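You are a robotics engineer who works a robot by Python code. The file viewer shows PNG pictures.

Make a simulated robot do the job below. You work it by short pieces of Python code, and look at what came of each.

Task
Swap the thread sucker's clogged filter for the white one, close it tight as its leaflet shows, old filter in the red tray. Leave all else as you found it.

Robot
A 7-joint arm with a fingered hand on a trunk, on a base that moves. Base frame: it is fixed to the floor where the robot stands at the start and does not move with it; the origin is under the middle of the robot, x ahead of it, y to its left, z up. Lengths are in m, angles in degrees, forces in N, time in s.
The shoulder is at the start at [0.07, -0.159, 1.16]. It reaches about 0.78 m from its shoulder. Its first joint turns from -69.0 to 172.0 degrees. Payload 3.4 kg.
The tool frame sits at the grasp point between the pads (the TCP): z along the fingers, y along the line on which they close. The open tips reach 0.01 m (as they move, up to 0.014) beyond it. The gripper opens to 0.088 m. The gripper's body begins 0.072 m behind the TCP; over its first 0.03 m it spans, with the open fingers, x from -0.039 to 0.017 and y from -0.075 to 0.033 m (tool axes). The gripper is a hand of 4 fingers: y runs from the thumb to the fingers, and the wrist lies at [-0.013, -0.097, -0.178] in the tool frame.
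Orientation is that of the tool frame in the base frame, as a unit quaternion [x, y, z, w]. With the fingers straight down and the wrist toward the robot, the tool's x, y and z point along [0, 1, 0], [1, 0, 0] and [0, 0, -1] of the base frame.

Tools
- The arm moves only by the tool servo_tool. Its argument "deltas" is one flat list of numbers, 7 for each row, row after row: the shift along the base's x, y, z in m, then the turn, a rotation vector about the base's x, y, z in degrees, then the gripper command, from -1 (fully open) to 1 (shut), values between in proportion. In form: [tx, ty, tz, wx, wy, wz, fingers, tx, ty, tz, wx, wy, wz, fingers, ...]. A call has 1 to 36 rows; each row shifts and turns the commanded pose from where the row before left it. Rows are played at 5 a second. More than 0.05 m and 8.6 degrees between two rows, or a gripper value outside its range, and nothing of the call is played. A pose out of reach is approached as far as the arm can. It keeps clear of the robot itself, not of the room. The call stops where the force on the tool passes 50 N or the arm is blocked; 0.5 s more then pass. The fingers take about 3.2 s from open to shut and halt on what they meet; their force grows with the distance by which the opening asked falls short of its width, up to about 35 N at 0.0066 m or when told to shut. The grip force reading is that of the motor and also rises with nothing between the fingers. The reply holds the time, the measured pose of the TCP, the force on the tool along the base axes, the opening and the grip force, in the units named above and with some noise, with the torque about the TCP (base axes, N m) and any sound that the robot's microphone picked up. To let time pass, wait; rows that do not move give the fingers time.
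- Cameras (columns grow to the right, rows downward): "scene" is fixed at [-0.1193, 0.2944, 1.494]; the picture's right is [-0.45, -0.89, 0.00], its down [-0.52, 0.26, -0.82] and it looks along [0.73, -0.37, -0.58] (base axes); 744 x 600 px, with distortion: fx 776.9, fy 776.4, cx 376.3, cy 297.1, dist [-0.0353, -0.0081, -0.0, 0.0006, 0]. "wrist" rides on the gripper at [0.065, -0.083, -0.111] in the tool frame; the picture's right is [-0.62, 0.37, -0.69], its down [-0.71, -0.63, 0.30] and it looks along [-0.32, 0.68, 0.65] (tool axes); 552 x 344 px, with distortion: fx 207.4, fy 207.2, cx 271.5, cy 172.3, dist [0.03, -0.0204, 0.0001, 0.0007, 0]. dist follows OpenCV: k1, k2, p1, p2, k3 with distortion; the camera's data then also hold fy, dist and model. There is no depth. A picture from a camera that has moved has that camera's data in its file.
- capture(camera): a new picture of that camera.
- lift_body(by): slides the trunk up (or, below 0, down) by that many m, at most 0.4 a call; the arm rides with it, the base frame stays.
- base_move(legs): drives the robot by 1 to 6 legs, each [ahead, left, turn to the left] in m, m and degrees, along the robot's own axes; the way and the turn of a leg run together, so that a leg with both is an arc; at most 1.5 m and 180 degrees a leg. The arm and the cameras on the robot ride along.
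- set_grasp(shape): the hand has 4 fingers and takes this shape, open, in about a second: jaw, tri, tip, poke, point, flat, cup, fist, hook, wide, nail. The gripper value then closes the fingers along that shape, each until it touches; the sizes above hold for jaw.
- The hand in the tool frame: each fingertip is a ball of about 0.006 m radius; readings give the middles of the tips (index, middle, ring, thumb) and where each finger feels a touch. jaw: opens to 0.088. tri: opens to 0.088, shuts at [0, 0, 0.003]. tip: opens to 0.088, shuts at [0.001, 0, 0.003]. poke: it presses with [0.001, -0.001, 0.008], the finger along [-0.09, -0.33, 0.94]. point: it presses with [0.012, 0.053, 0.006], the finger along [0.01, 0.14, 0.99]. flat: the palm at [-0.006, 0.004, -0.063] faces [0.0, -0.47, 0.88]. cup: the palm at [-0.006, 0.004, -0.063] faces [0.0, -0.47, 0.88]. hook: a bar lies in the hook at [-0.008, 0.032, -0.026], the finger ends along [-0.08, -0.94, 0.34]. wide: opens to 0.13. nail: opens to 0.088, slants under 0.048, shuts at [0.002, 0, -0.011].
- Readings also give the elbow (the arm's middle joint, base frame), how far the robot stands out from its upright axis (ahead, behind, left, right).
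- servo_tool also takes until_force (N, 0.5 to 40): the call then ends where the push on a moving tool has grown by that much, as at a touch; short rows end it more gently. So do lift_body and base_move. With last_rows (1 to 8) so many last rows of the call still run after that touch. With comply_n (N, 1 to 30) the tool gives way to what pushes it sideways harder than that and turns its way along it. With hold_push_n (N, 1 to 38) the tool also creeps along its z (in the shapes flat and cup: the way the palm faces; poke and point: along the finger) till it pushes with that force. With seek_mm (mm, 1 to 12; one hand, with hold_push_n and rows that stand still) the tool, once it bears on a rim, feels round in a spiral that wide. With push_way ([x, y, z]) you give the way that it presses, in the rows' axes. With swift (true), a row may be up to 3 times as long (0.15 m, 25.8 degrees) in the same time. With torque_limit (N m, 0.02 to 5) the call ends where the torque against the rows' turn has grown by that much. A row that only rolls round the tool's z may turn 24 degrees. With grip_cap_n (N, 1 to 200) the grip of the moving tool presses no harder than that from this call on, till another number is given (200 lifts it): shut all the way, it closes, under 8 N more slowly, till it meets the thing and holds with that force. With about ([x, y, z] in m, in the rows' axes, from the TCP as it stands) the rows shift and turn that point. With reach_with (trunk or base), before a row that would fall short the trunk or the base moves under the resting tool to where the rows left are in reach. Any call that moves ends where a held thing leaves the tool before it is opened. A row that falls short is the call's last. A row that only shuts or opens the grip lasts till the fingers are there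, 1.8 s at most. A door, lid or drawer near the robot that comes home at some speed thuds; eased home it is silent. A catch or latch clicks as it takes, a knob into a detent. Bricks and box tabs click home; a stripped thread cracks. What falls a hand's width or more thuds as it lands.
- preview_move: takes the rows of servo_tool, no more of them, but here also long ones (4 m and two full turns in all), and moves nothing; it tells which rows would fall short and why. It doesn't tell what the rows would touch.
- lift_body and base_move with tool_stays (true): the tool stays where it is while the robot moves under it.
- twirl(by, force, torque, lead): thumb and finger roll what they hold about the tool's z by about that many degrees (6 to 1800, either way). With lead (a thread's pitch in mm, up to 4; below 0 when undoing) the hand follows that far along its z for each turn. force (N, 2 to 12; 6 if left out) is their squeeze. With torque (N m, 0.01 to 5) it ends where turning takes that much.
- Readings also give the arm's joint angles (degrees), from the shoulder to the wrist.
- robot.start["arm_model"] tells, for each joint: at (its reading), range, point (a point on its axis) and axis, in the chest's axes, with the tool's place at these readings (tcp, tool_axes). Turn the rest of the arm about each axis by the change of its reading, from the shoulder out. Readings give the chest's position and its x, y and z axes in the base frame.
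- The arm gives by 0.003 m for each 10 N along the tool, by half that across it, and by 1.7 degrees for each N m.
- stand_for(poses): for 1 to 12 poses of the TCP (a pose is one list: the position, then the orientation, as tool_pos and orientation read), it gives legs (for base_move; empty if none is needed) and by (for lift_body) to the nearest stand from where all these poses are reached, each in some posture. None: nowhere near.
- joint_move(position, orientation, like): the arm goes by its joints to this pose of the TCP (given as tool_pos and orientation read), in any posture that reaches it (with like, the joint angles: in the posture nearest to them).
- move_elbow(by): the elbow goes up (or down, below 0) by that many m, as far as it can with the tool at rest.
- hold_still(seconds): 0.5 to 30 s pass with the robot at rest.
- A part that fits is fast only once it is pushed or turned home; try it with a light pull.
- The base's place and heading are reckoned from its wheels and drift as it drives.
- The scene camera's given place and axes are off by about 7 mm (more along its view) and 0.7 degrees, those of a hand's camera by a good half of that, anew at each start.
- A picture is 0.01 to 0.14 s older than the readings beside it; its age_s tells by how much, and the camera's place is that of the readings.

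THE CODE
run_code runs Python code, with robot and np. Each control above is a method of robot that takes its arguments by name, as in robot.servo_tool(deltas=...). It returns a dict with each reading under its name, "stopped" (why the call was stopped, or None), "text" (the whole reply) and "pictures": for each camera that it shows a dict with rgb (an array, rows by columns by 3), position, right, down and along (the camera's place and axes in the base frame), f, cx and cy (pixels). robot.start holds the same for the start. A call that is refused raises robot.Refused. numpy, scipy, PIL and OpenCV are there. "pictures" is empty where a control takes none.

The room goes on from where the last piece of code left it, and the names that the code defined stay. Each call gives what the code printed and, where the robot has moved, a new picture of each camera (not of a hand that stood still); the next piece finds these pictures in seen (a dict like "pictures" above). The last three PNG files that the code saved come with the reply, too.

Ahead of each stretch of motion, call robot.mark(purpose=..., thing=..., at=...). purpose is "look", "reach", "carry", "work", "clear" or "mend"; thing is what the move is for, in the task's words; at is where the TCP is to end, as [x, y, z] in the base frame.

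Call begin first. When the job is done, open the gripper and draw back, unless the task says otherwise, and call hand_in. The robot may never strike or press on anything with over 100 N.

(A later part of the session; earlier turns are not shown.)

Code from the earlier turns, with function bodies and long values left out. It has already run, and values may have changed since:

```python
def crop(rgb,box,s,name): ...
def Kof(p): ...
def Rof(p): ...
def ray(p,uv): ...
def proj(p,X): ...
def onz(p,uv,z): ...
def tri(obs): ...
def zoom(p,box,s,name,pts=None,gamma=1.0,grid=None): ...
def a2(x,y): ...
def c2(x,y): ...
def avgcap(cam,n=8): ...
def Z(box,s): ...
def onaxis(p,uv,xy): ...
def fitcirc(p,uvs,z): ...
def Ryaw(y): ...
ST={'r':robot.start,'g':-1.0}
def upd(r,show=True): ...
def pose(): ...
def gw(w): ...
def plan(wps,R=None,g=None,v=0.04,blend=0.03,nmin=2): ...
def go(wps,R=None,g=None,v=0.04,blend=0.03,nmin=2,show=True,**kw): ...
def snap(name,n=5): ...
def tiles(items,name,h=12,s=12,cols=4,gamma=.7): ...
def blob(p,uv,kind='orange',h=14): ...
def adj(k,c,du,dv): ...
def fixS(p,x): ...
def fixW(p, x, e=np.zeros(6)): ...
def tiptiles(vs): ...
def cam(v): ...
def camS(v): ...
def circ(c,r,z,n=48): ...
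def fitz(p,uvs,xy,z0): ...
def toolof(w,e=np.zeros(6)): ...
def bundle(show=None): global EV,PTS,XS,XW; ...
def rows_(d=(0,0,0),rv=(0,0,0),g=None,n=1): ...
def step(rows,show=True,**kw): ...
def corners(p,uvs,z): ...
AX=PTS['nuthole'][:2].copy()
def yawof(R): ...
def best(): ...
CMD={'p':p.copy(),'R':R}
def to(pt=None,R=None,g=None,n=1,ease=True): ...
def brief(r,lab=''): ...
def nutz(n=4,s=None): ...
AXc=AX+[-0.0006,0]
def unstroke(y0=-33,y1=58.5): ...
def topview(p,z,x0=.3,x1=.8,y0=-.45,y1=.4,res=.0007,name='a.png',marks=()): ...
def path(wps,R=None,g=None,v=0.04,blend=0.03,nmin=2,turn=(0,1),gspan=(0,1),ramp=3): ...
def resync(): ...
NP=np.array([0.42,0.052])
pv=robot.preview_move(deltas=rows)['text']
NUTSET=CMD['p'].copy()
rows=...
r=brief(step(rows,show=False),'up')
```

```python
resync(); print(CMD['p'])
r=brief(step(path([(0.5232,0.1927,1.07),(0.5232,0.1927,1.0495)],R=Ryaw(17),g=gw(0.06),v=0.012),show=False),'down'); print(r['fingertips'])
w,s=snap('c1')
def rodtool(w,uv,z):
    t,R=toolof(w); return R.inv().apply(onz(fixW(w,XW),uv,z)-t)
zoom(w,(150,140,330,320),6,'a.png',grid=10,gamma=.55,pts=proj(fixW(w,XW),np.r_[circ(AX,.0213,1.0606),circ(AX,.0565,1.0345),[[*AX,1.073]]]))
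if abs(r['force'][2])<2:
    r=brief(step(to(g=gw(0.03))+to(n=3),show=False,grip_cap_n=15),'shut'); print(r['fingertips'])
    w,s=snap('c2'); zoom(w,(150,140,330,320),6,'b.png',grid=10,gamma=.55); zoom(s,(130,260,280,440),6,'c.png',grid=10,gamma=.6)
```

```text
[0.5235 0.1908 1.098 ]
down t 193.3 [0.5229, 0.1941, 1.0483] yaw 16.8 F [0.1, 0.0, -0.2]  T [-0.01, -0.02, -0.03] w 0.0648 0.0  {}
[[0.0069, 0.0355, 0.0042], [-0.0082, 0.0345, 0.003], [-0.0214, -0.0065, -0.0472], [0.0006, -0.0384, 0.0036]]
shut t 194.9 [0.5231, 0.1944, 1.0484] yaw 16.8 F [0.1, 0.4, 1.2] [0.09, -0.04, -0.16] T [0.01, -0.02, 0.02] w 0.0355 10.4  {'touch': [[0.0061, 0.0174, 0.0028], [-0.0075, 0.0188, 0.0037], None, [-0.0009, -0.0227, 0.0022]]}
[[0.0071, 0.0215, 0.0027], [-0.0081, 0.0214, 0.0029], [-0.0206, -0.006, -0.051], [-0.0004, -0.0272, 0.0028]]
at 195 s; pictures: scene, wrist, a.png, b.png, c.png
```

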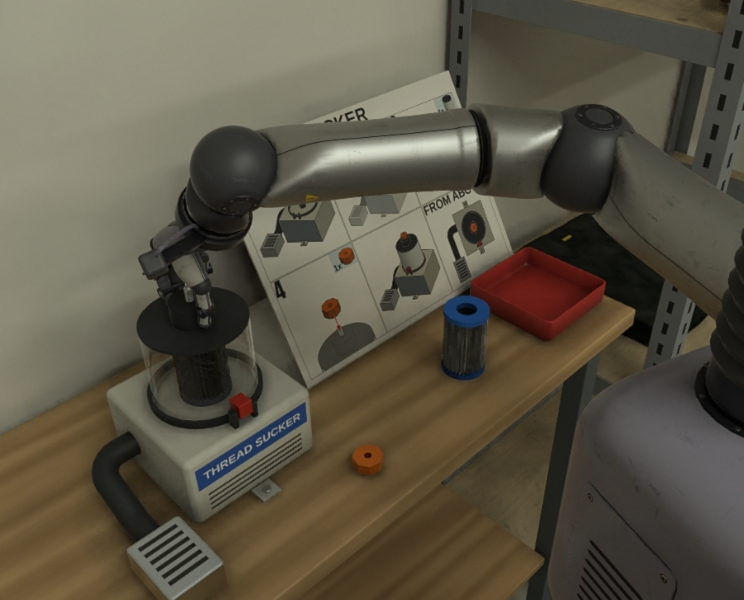

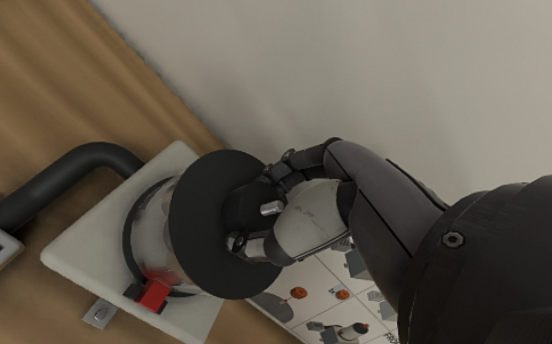

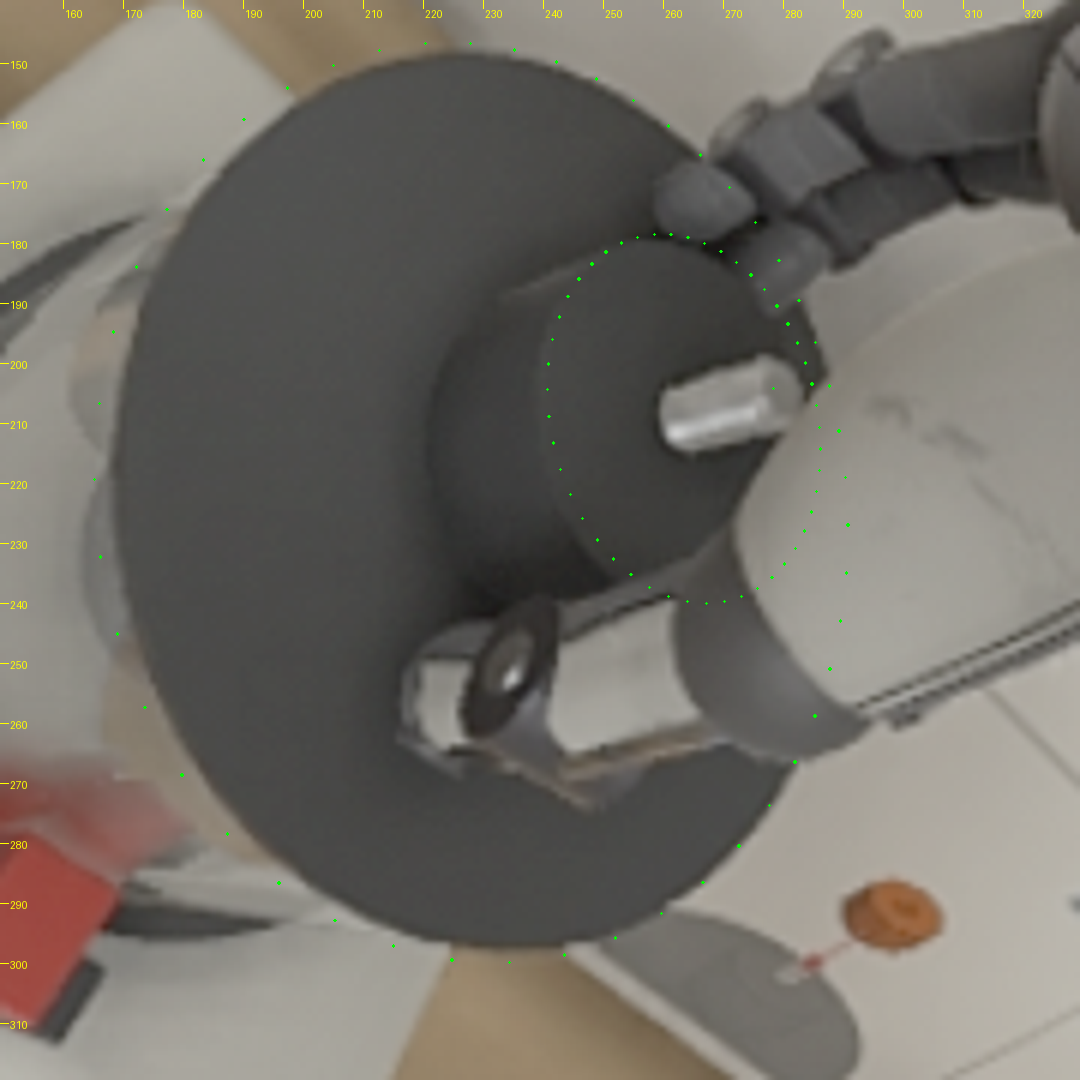

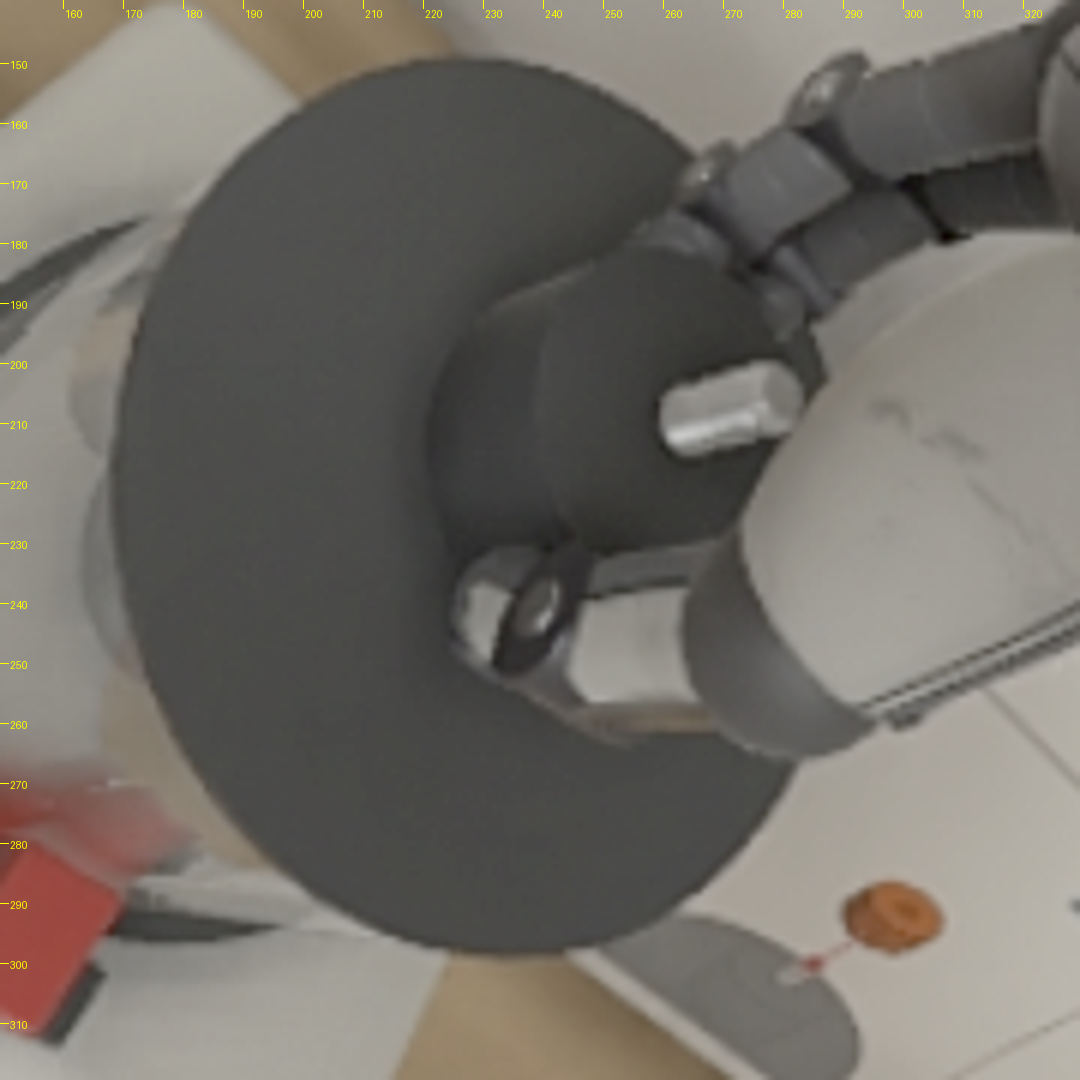

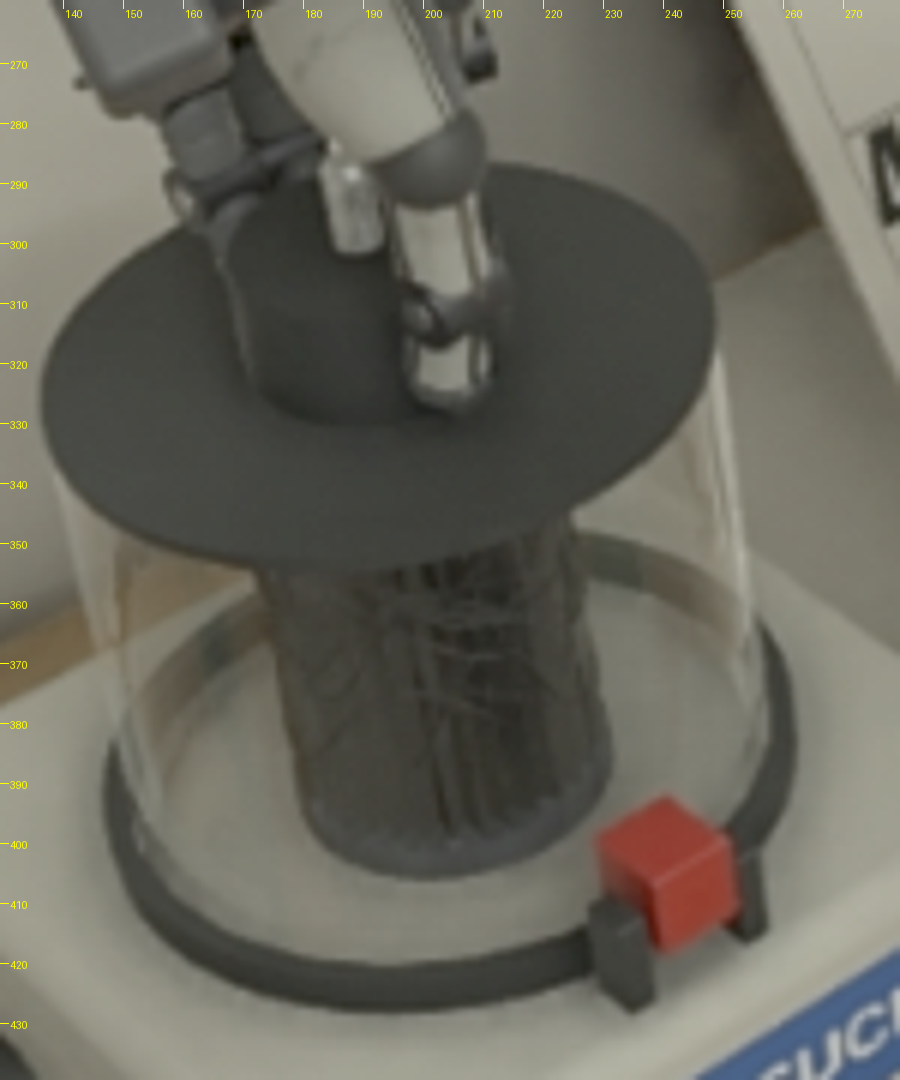

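```python
COVREF=dict(cmd=CMD['p'].copy(),meas=best()[0]); print(COVREF)
CP=np.array([0.498,-0.012])
robot.mark(purpose='carry',thing="the thread sucker's cover",at=[0.498,-0.012,0.962])
c0=CMD['p'].copy()
r=brief(step(to(g=gw(0.02))+to(c0+[0,0,.016],n=3),show=False,until_force=10),'lift')
if not r['stopped']:
    r=brief(step(path([c0+[0,0,.155]],v=0.025,ramp=2),show=False),'lift')
w,s=snap('c3'); zoom(w,(120,140,330,340),5,'b.png',grid=10,gamma=.55); zoom(s,(90,100,290,440),3.5,'c.png',grid=10,gamma=.6)
```

```text
{'cmd': array([0.5232, 0.1927, 1.0495]), 'meas': array([0.5243, 0.1936, 1.0484])}
lift t 196.5 [0.5226, 0.1946, 1.0643] yaw 16.8 F [0.4, 0.7, -1.9]  T [0.04, -0.01, 0.01] w 0.0342 15.2  {'touch': [[0.0056, 0.0177, 0.0036], [-0.0071, 0.0186, 0.0029], None, [-0.0017, -0.0224, 0.0035]]}
lift t 198.5 [0.5219, 0.195, 1.2022] yaw 16.8 F [0.0, -0.3, -1.4]  T [0.02, -0.04, 0.01] w 0.0342 14.7  {'touch': [[0.0058, 0.0181, 0.0023], [-0.0072, 0.0192, 0.003], None, [-0.0005, -0.0231, 0.0018]]}
at 199 s; pictures: scene, wrist, b.png, c.png
```

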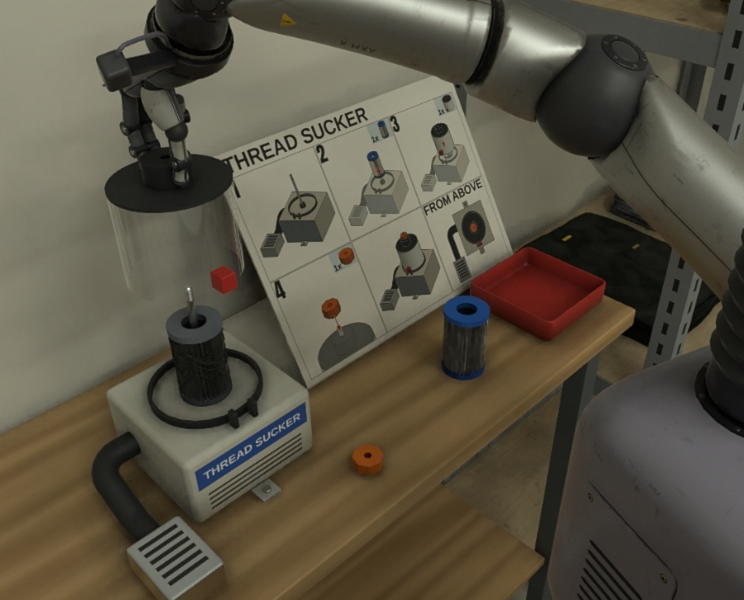

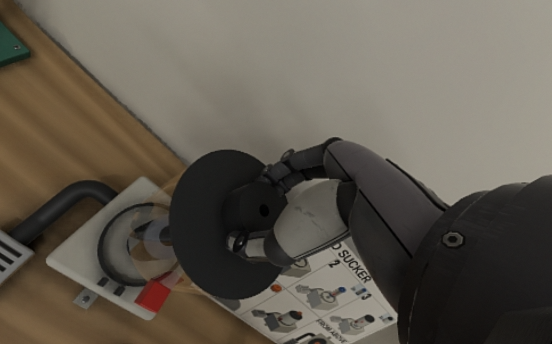

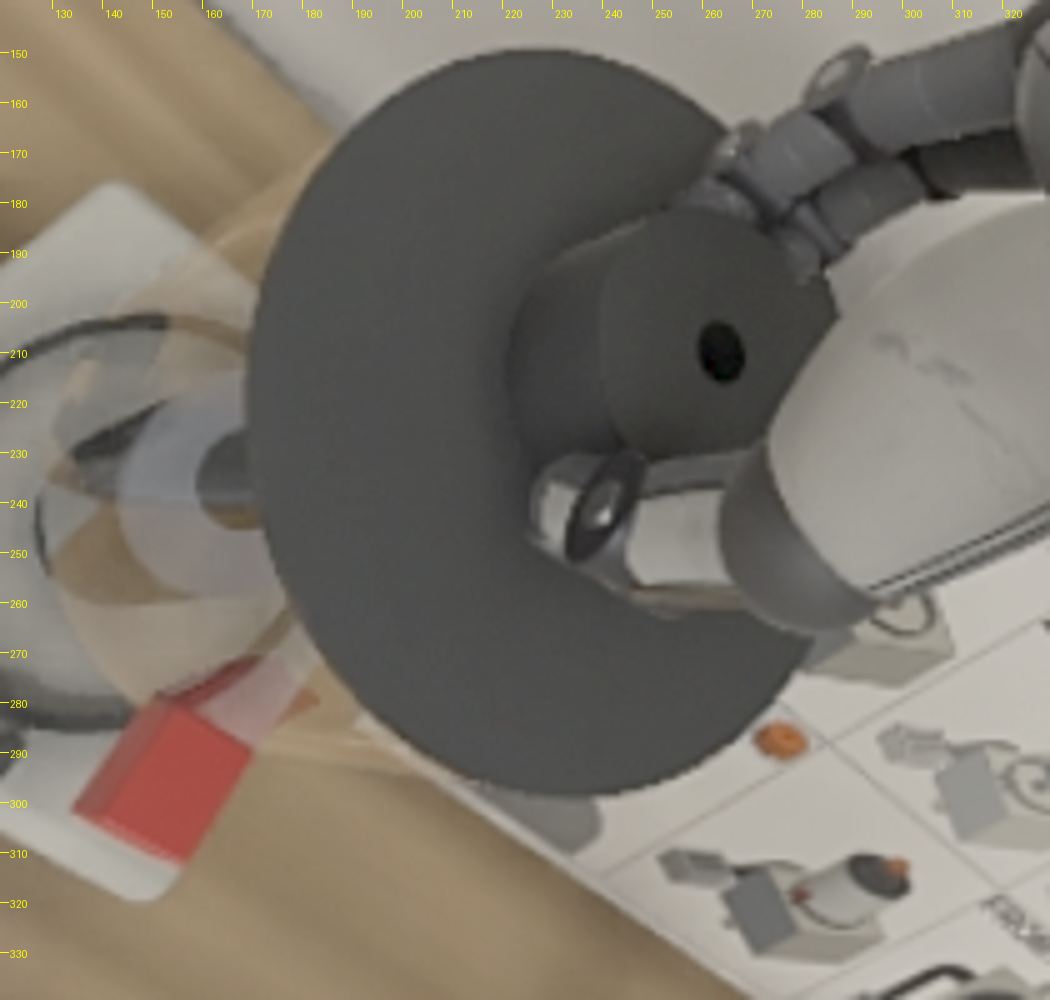

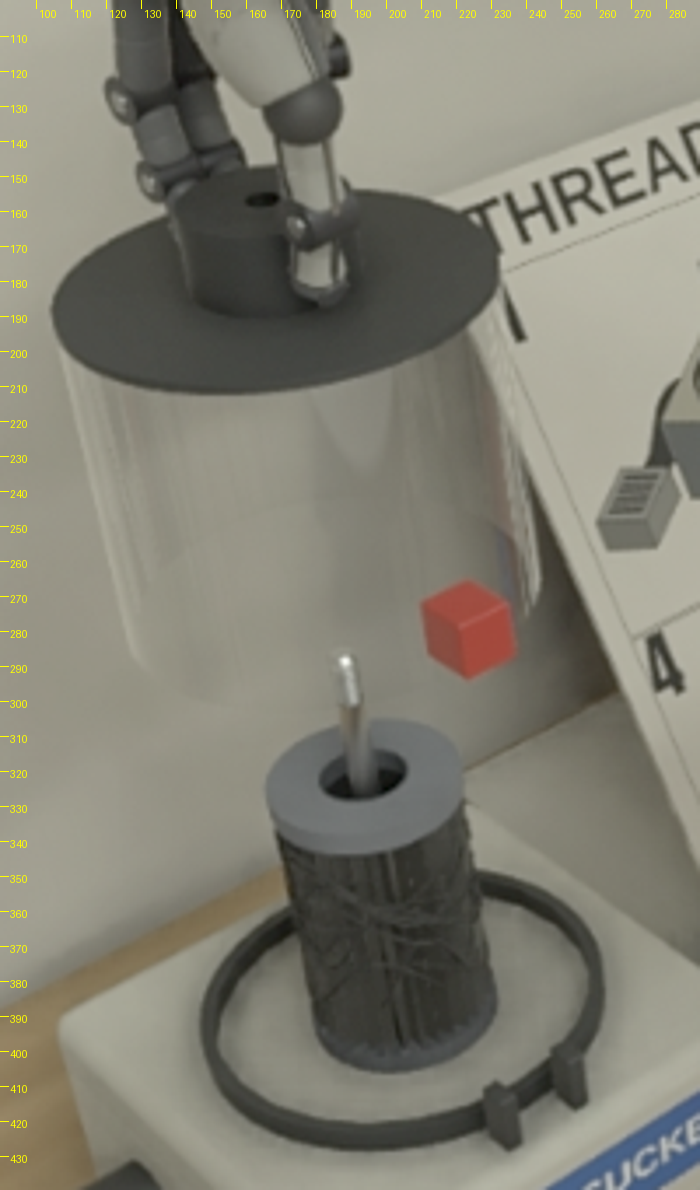

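```python
rows=path([(*CP,1.205),(*CP,0.975)],blend=[0.09],v=0.035,ramp=4)
r=brief(step(rows,show=False),'carry')
if not r['stopped']:
    r=brief(step(to((*CP,0.952),n=8,ease=False),show=False,until_force=3),'down')
    CMD['p'][2]=best()[0][2]
    w,s=snap('c4'); zoom(w,(120,140,330,340),5,'b.png',grid=10,gamma=.55)
Sx=cam('S'); z3=Z((90,100),3.5)
print('old filter top',fitz(Sx,[z3(*q) for q in[(266,790),(290,818),(350,829),(420,810),(463,762),(445,730),(390,718),(310,738)]],AX,1.03))
```

```text
carry t 202.0 [0.4986, -0.0107, 0.9751] yaw 17.1 F [-0.2, -0.2, -2.7]  T [-0.02, 0.01, 0.04] w 0.0342 14.5  {'touch': [[0.0061, 0.0186, 0.0032], [-0.0074, 0.0199, 0.0029], None, [-0.0006, -0.0221, 0.0018]]}
down t 204.1 [0.4989, -0.0104, 0.9585] yaw 17.1 F [0.0, -1.3, -0.3]  T [-0.01, -0.01, 0.0] w 0.0341 15.0 stopped in row 8: the force on the tool changed by as much as was asked; the commanded pose now lies on the row's line, as far along as the tool got {'touch': [[0.0069, 0.018, 0.0035], [-0.007, 0.0189, 0.0032], None, [-0.0003, -0.0233, 0.0015]]}
old filter top (np.float64(1.0313), (array([0.5232, 0.1919]), np.float64(0.02706830659186522), np.float64(0.0012925588888983673)))
at 204 s; pictures: scene, wrist, b.png
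```

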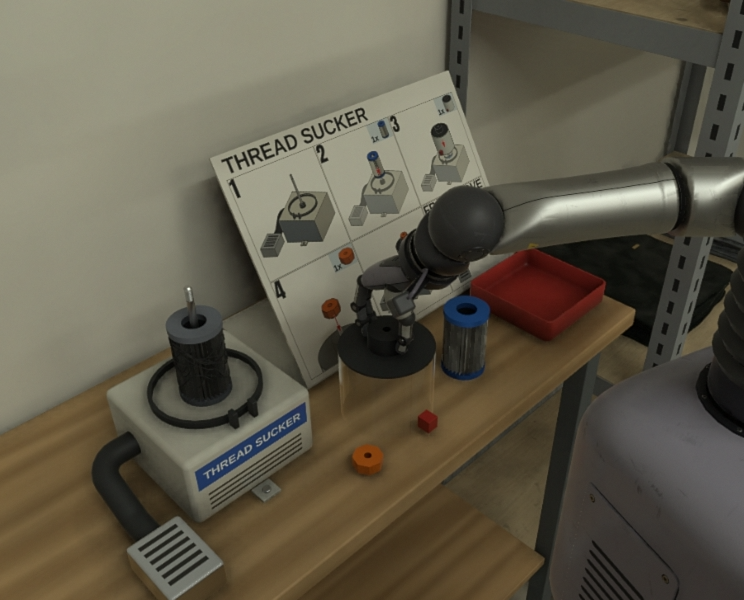

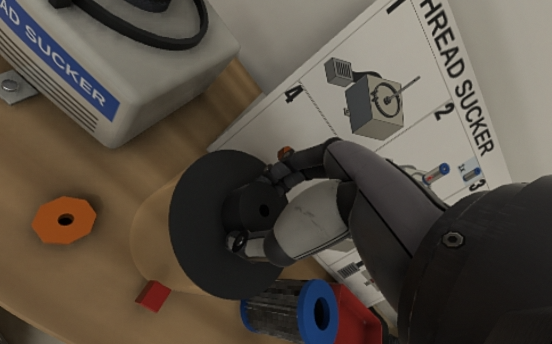

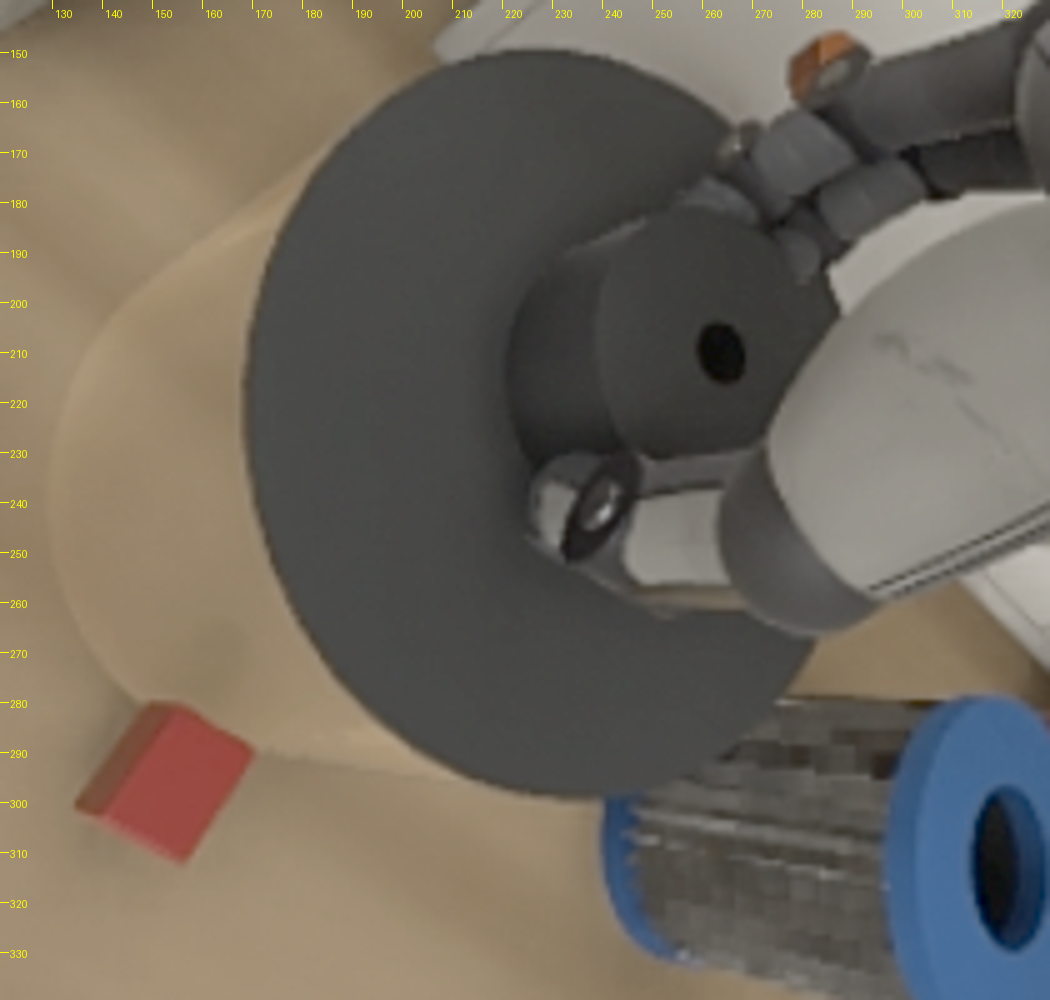

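```python
COVSET=dict(cmd=CMD['p'].copy(),meas=best()[0])
robot.mark(purpose='clear',thing="the thread sucker's cover",at=[0.498,-0.012,1.0])
r=brief(step(to(g=gw(0.06)),show=False),'open'); snap('c5')
robot.mark(purpose='reach',thing="the clogged filter",at=[0.5235,0.191,1.021])
FG=np.array([0.5238,0.1912,1.0215])
rows=path([(*CP,1.06),(0.515,0.12,1.112),(*FG[:2],1.112),(*FG[:2],1.05)],g=gw(0.075),blend=[0.05,0.04,0.02],ramp=3,v=0.035)
r=brief(step(rows,show=False),'over'); print(best()[0]-CMD['p'])
r=brief(step(to(FG,n=4),show=False,until_force=3),'down'); print(best()[0]-CMD['p'],r['fingertips'])
w,s=snap('f0'); zoom(w,(150,140,330,320),6,'b.png',grid=10,gamma=.55); zoom(s,(130,240,280,420),6,'c.png',grid=10,gamma=.6)
```

```text
open t 205.7 [0.4989, -0.0101, 0.9586] yaw 17.1 F [-0.1, -0.4, 0.2] [0.13, -0.32, -0.07] T [0.01, 0.02, -0.05] w 0.0602 0.1  {}
over t 208.8 [0.5253, 0.1951, 1.0487] yaw 17.4 F [0.3, 0.1, 0.0]  T [0.03, 0.0, 0.0] w 0.0747 0.2  {}
[ 0.0009  0.0031 -0.0011]
down t 210.5 [0.5226, 0.1933, 1.021] yaw 17.1 F [0.3, -0.2, 0.1]  T [-0.01, 0.01, 0.02] w 0.0747 0.1  {}
[-0.0009  0.0028 -0.0006] [[0.0078, 0.0424, 0.0025], [-0.0071, 0.0434, 0.0032], [-0.0208, -0.0059, -0.0462], [0.0, -0.044, 0.0026]]
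at 210 s; pictures: scene, wrist, b.png, c.png
```

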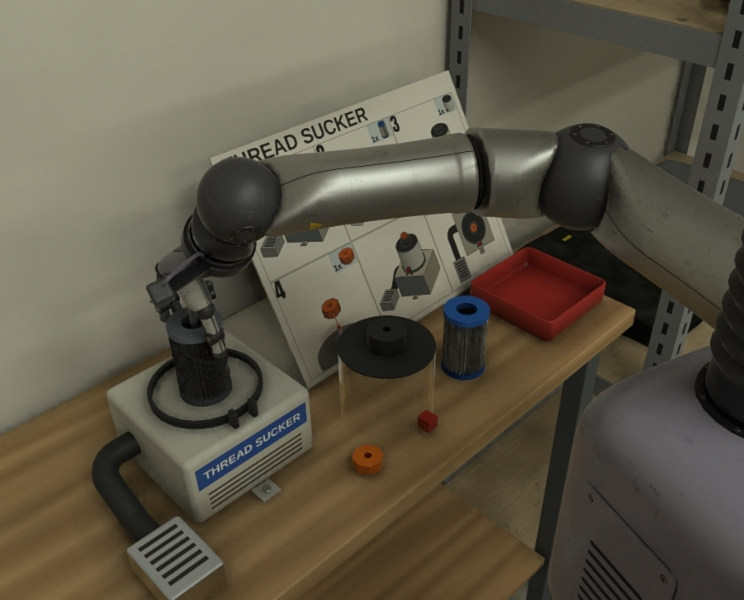

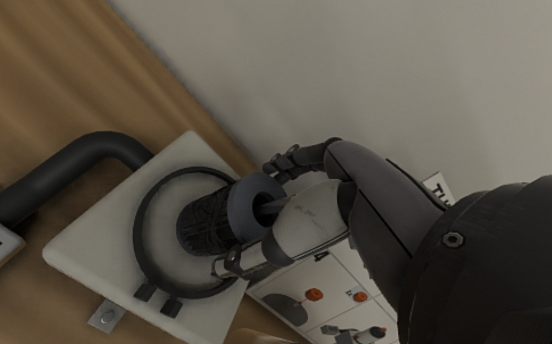

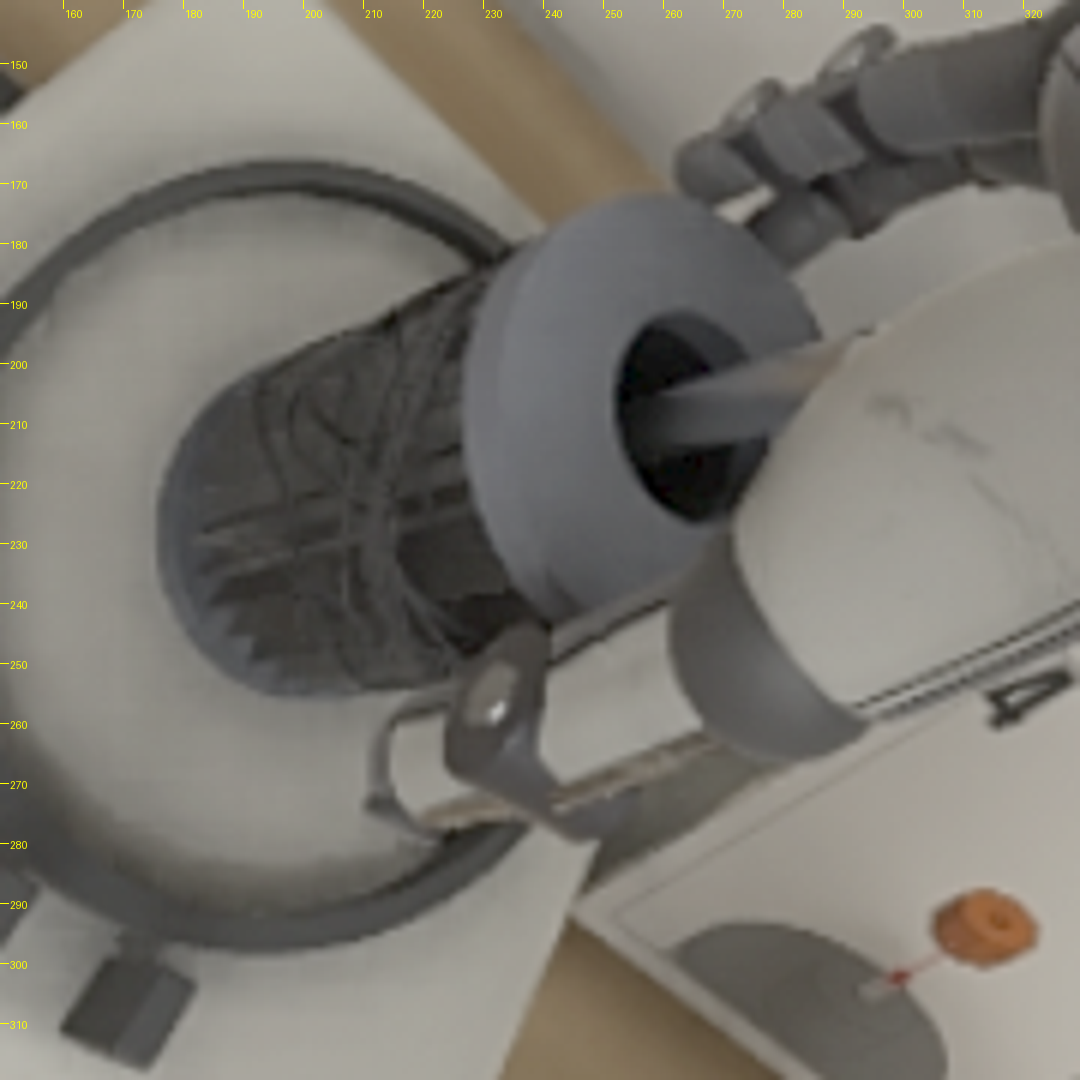

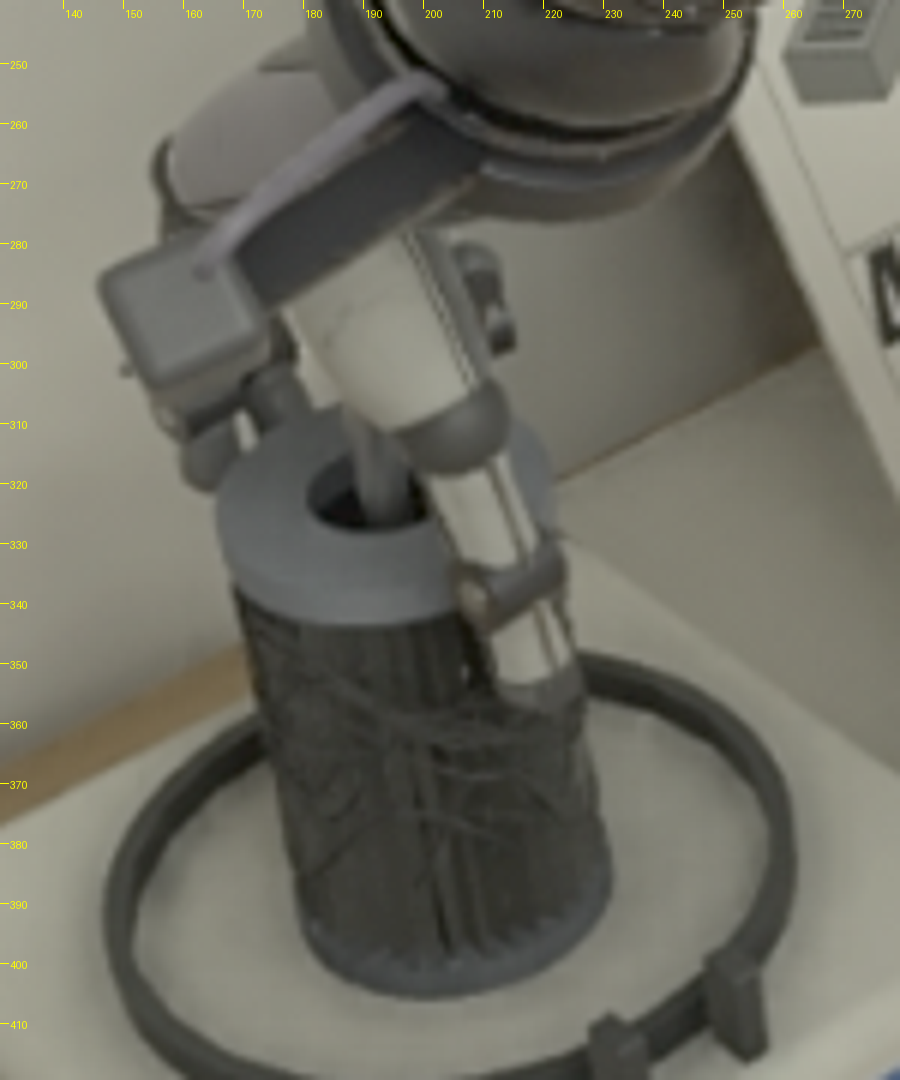

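```python
r=brief(step(to(g=gw(0.038))+to(n=2),show=False,grip_cap_n=10),'shut'); print(r['fingertips'])
snap('f1'); FREF=dict(cmd=CMD['p'].copy(),meas=best()[0])
robot.mark(purpose='carry',thing="the clogged filter",at=[0.585,-0.296,0.934])
if r['width']>0.042:
    r=brief(step(to(FG+[0,0,.018],n=3),show=False,until_force=8),'lift')
    if not r['stopped']:
        r=brief(step(path([FG+[0,0,.153]],v=0.025,ramp=2),show=False),'lift')
w,s=snap('f2'); zoom(w,(150,140,330,320),6,'b.png',grid=10,gamma=.55); zoom(s,(90,100,290,440),3.5,'c.png',grid=10,gamma=.6)
```

```text
shut t 212.2 [0.5226, 0.1934, 1.0209] yaw 17.1 F [-0.3, 0.1, -0.2] [-0.14, -0.17, 0.14] T [-0.01, 0.03, 0.0] w 0.0492 10.4  {'touch': [[0.0057, 0.0252, 0.003], [-0.0073, 0.0251, 0.0025], None, [-0.0014, -0.0276, 0.0038]]}
[[0.0084, 0.029, 0.0028], [-0.0064, 0.0301, 0.0031], [-0.021, -0.0058, -0.0516], [0.0001, -0.0321, 0.0035]]
lift t 213.5 [0.5228, 0.1935, 1.0395] yaw 17.1 F [-0.2, -0.8, -0.7]  T [0.02, 0.0, 0.02] w 0.0478 10.2  {'touch': [[0.0061, 0.0248, 0.0032], [-0.0069, 0.0262, 0.0028], None, [-0.0006, -0.0281, 0.0031]]}
lift t 215.4 [0.5243, 0.1951, 1.1757] yaw 17.2 F [0.0, 0.0, -0.2]  T [-0.01, 0.01, -0.02] w 0.0478 9.3  {'touch': [[0.0059, 0.0262, 0.0032], [-0.0072, 0.0254, 0.003], None, [-0.0009, -0.0287, 0.0026]]}
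at 215 s; pictures: scene, wrist, b.png, c.png
```

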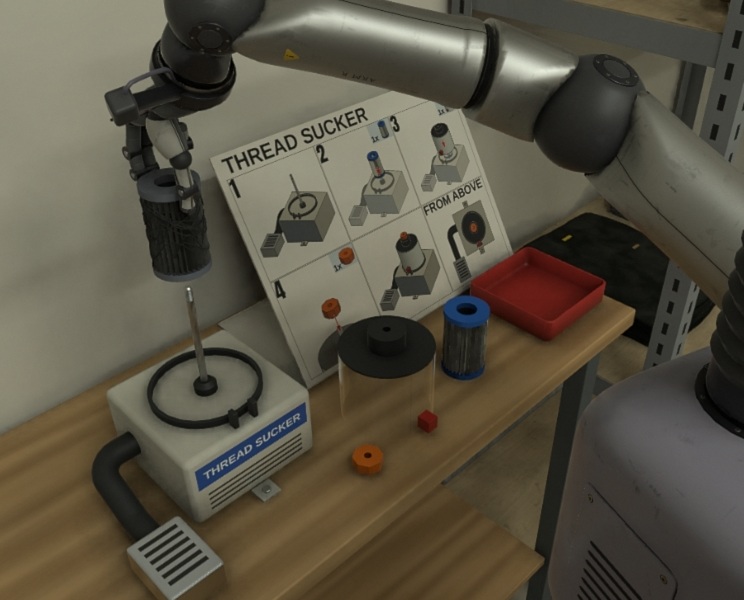

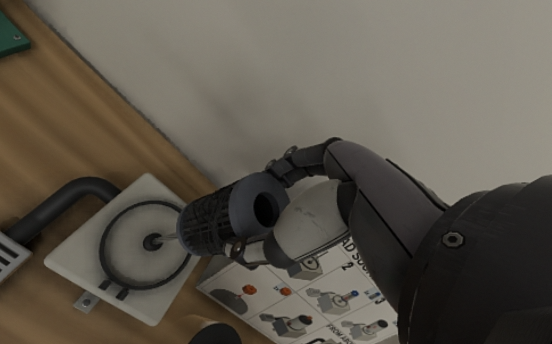

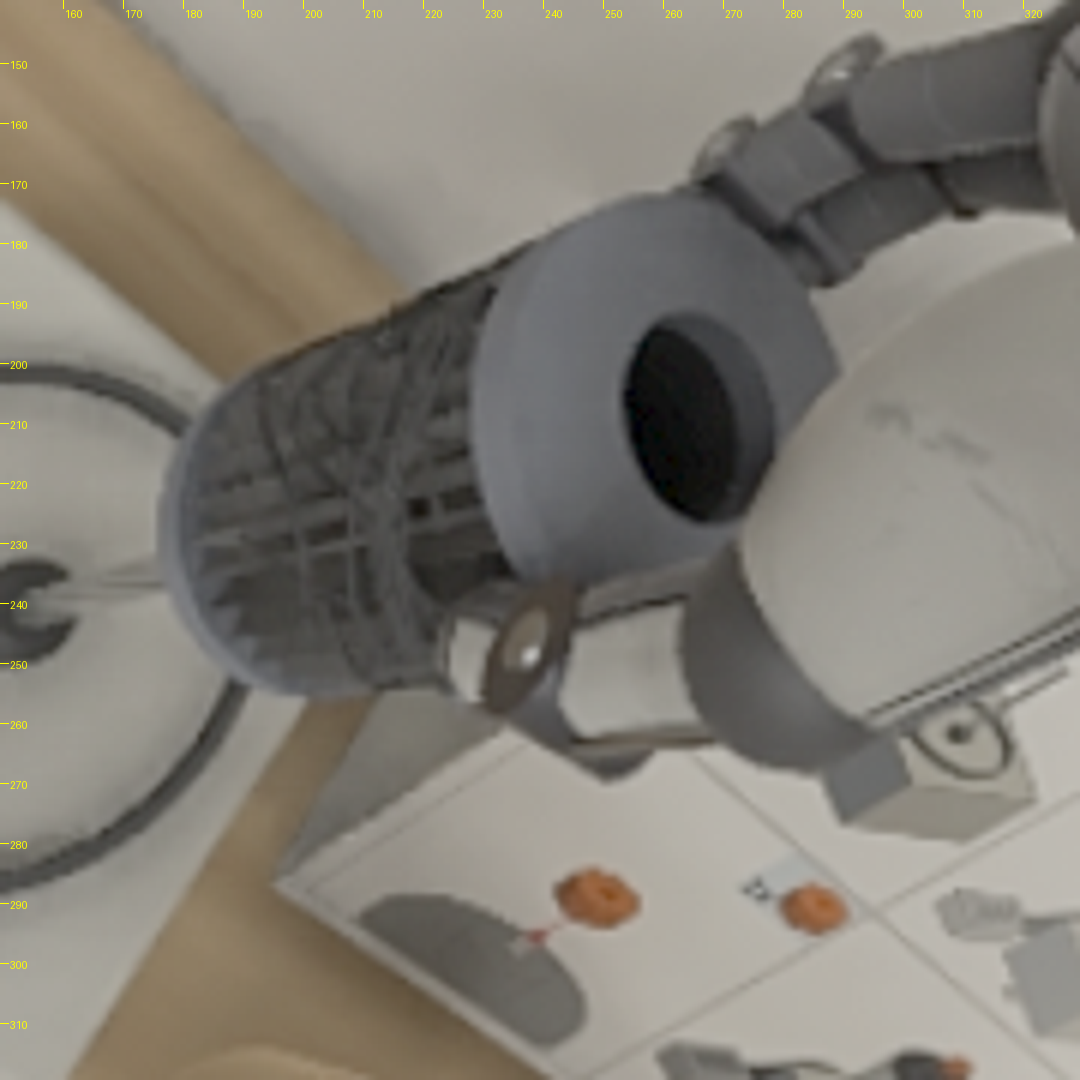

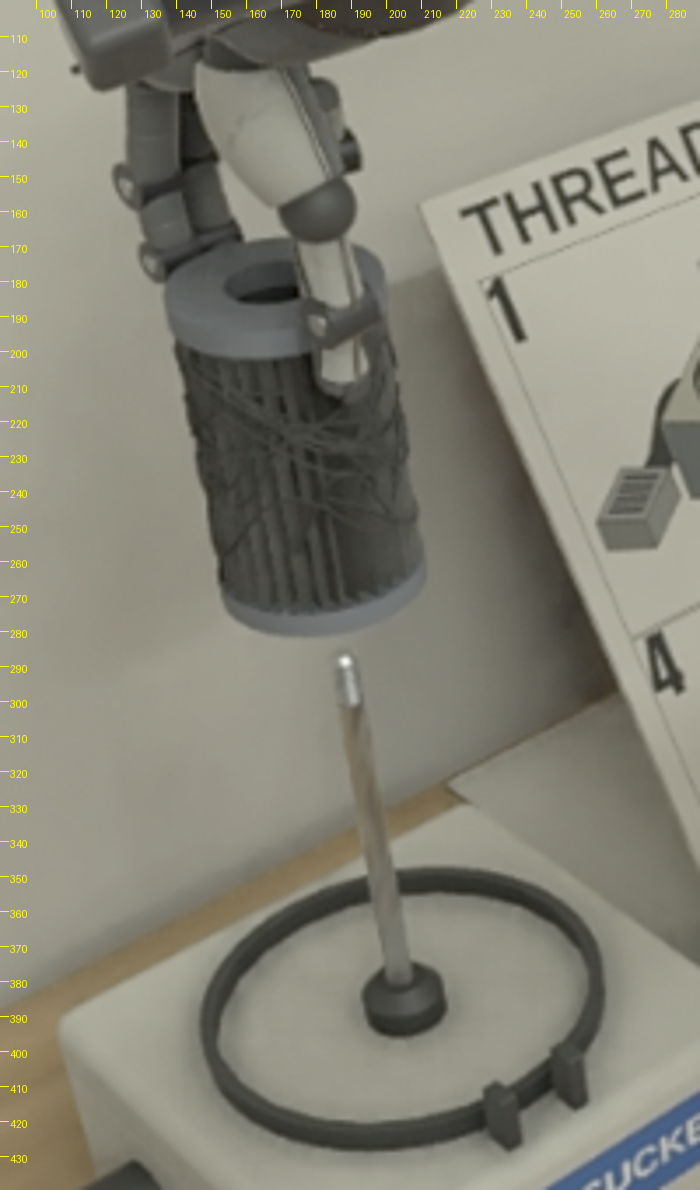

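```python
TP=np.array([0.586,-0.299])
rows=path([(0.53,0.12,1.1745),(*TP,1.08),(*TP,0.95)],R=Ryaw(5),blend=[0.03,0.07],ramp=4,v=0.04)
pv=robot.preview_move(deltas=rows)['text']; print(len(rows)//7,pv)
if 'every row' in pv:
    r=brief(step(rows,show=False),'carry'); print(r['joint angles'])
    if not r['stopped']:
        r=brief(step(to((*TP,0.925),n=8,ease=False),show=False,until_force=2.5),'down')
        CMD['p'][2]=best()[0][2]; print(best()[0]-CMD['p'])
    w,s=snap('f3'); zoom(s,(420,150,660,400),4,'c.png',grid=20,gamma=.6)
```

```text
19 every row is in reach
fingertips at the last pose, as now bent (base frame): [[0.615, -0.287, 0.947], [0.617, -0.301, 0.947], [0.585, -0.318, 1.005], [0.555, -0.3, 0.947]]
carry t 220.6 [0.5863, -0.2958, 0.9502] yaw 5.1 F [-0.2, -0.2, -2.0]  T [-0.01, -0.01, 0.0] w 0.0484 10.1  {'touch': [[0.0061, 0.0264, 0.0042], [-0.0069, 0.0266, 0.0028], None, [-0.0012, -0.0284, 0.0034]]}
[83.3, 65.8, 93.9, 88.6, 74.0, 52.8, -157.8]
down t 222.8 [0.5852, -0.2958, 0.9345] yaw 5.1 F [0.1, -0.2, 0.8]  T [-0.02, -0.06, -0.02] w 0.0471 9.6 stopped in row 8: the force on the tool changed by as much as was asked; the commanded pose now lies on the row's line, as far along as the tool got {'touch': [[0.0076, 0.0244, 0.0039], [-0.0071, 0.0258, 0.0031], None, [-0.002, -0.0281, 0.0021]]}
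[-0.0005  0.0027  0.    ]
at 223 s; pictures: scene, wrist, c.png
```

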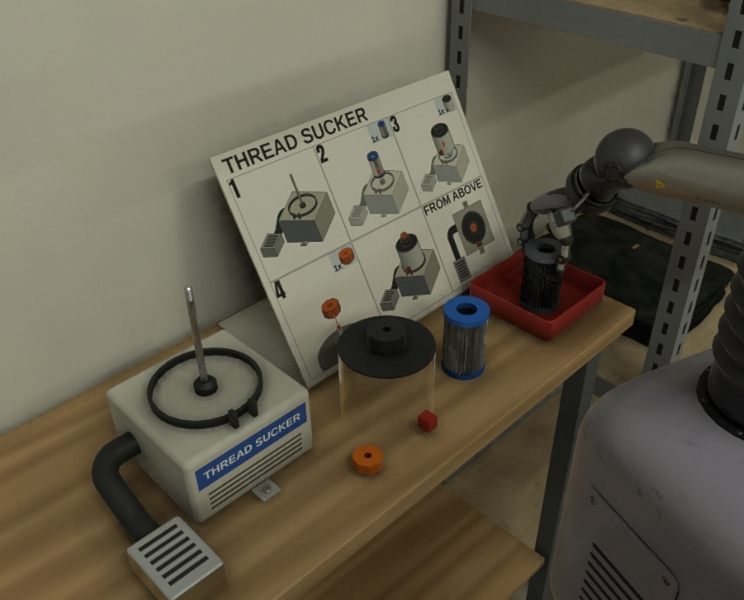

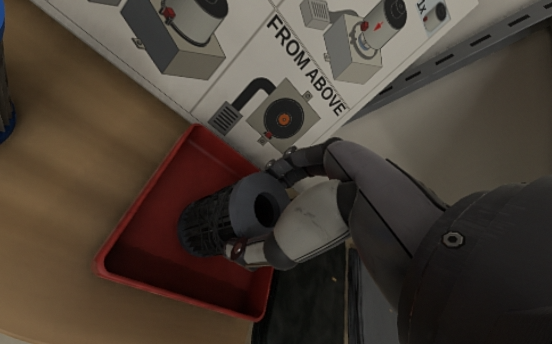

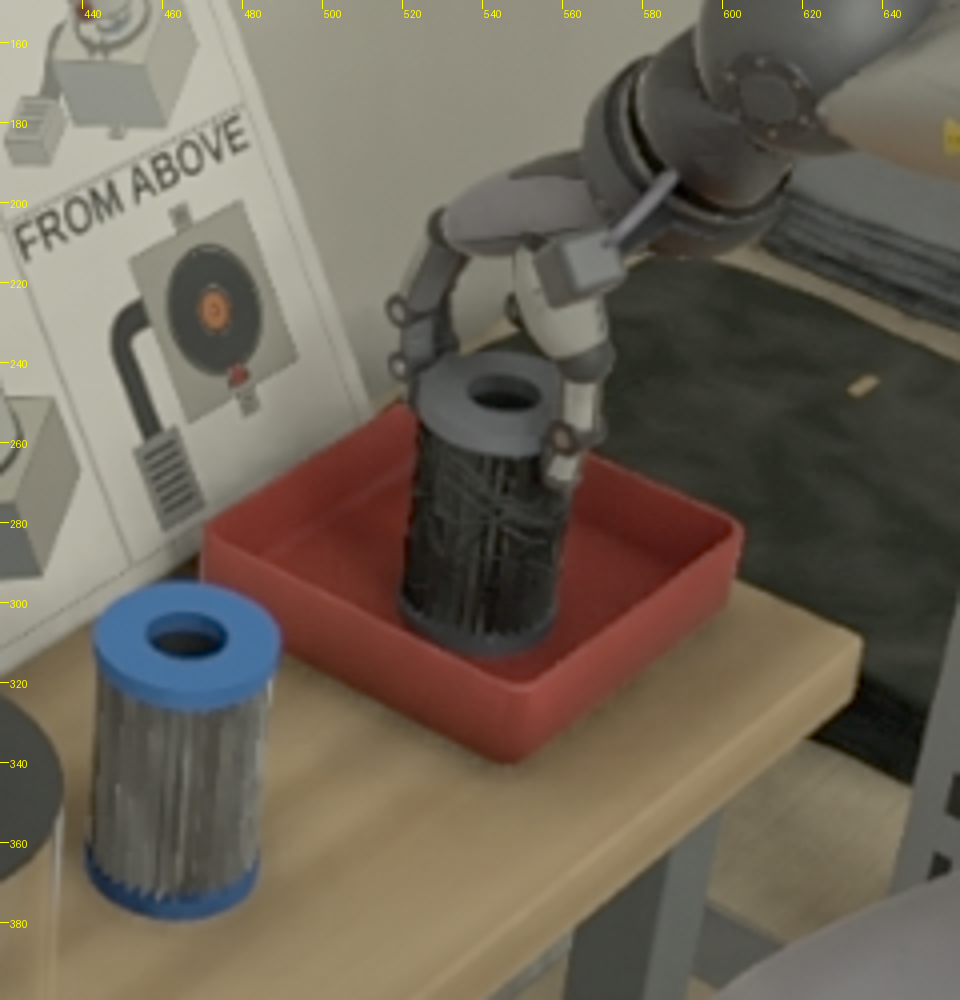

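```python
robot.mark(purpose='clear',thing="the clogged filter",at=[0.586,-0.297,0.985])
r=brief(step(to(g=gw(0.075)),show=False),'open')
robot.mark(purpose='reach',thing="the white filter",at=[0.52,-0.131,0.931])
NG=np.array([0.5205,-0.1338,0.9315])
rows=path([(*TP,0.99),(*NG[:2],0.99),(*NG[:2],0.962)],R=Ryaw(10),blend=[0.028,0.02],turn=(.2,.9),ramp=3,v=0.035)
r=brief(step(rows,show=False),'over'); print(best()[0]-CMD['p'])
w,s=snap('n0'); F=PTS['fhole']
zoom(w,(150,140,330,320),6,'b.png',grid=10,gamma=.55,pts=proj(fixW(w,XW),np.r_[circ(F,.0275,F[2]),circ(F,.0125,F[2],24)]))
```

```text
open t 224.2 [0.5854, -0.2955, 0.9344] yaw 5.1 F [0.0, 0.0, 0.2] [0.1, 0.04, 0.09] T [0.01, 0.01, 0.02] w 0.0742 0.1  {}
over t 226.5 [0.5223, -0.1309, 0.9596] yaw 10.0 F [0.0, -0.4, -0.3]  T [0.02, -0.01, 0.01] w 0.0742 0.0  {}
[ 0.0018  0.0023 -0.0024]
at 227 s; pictures: scene, wrist, b.png
```

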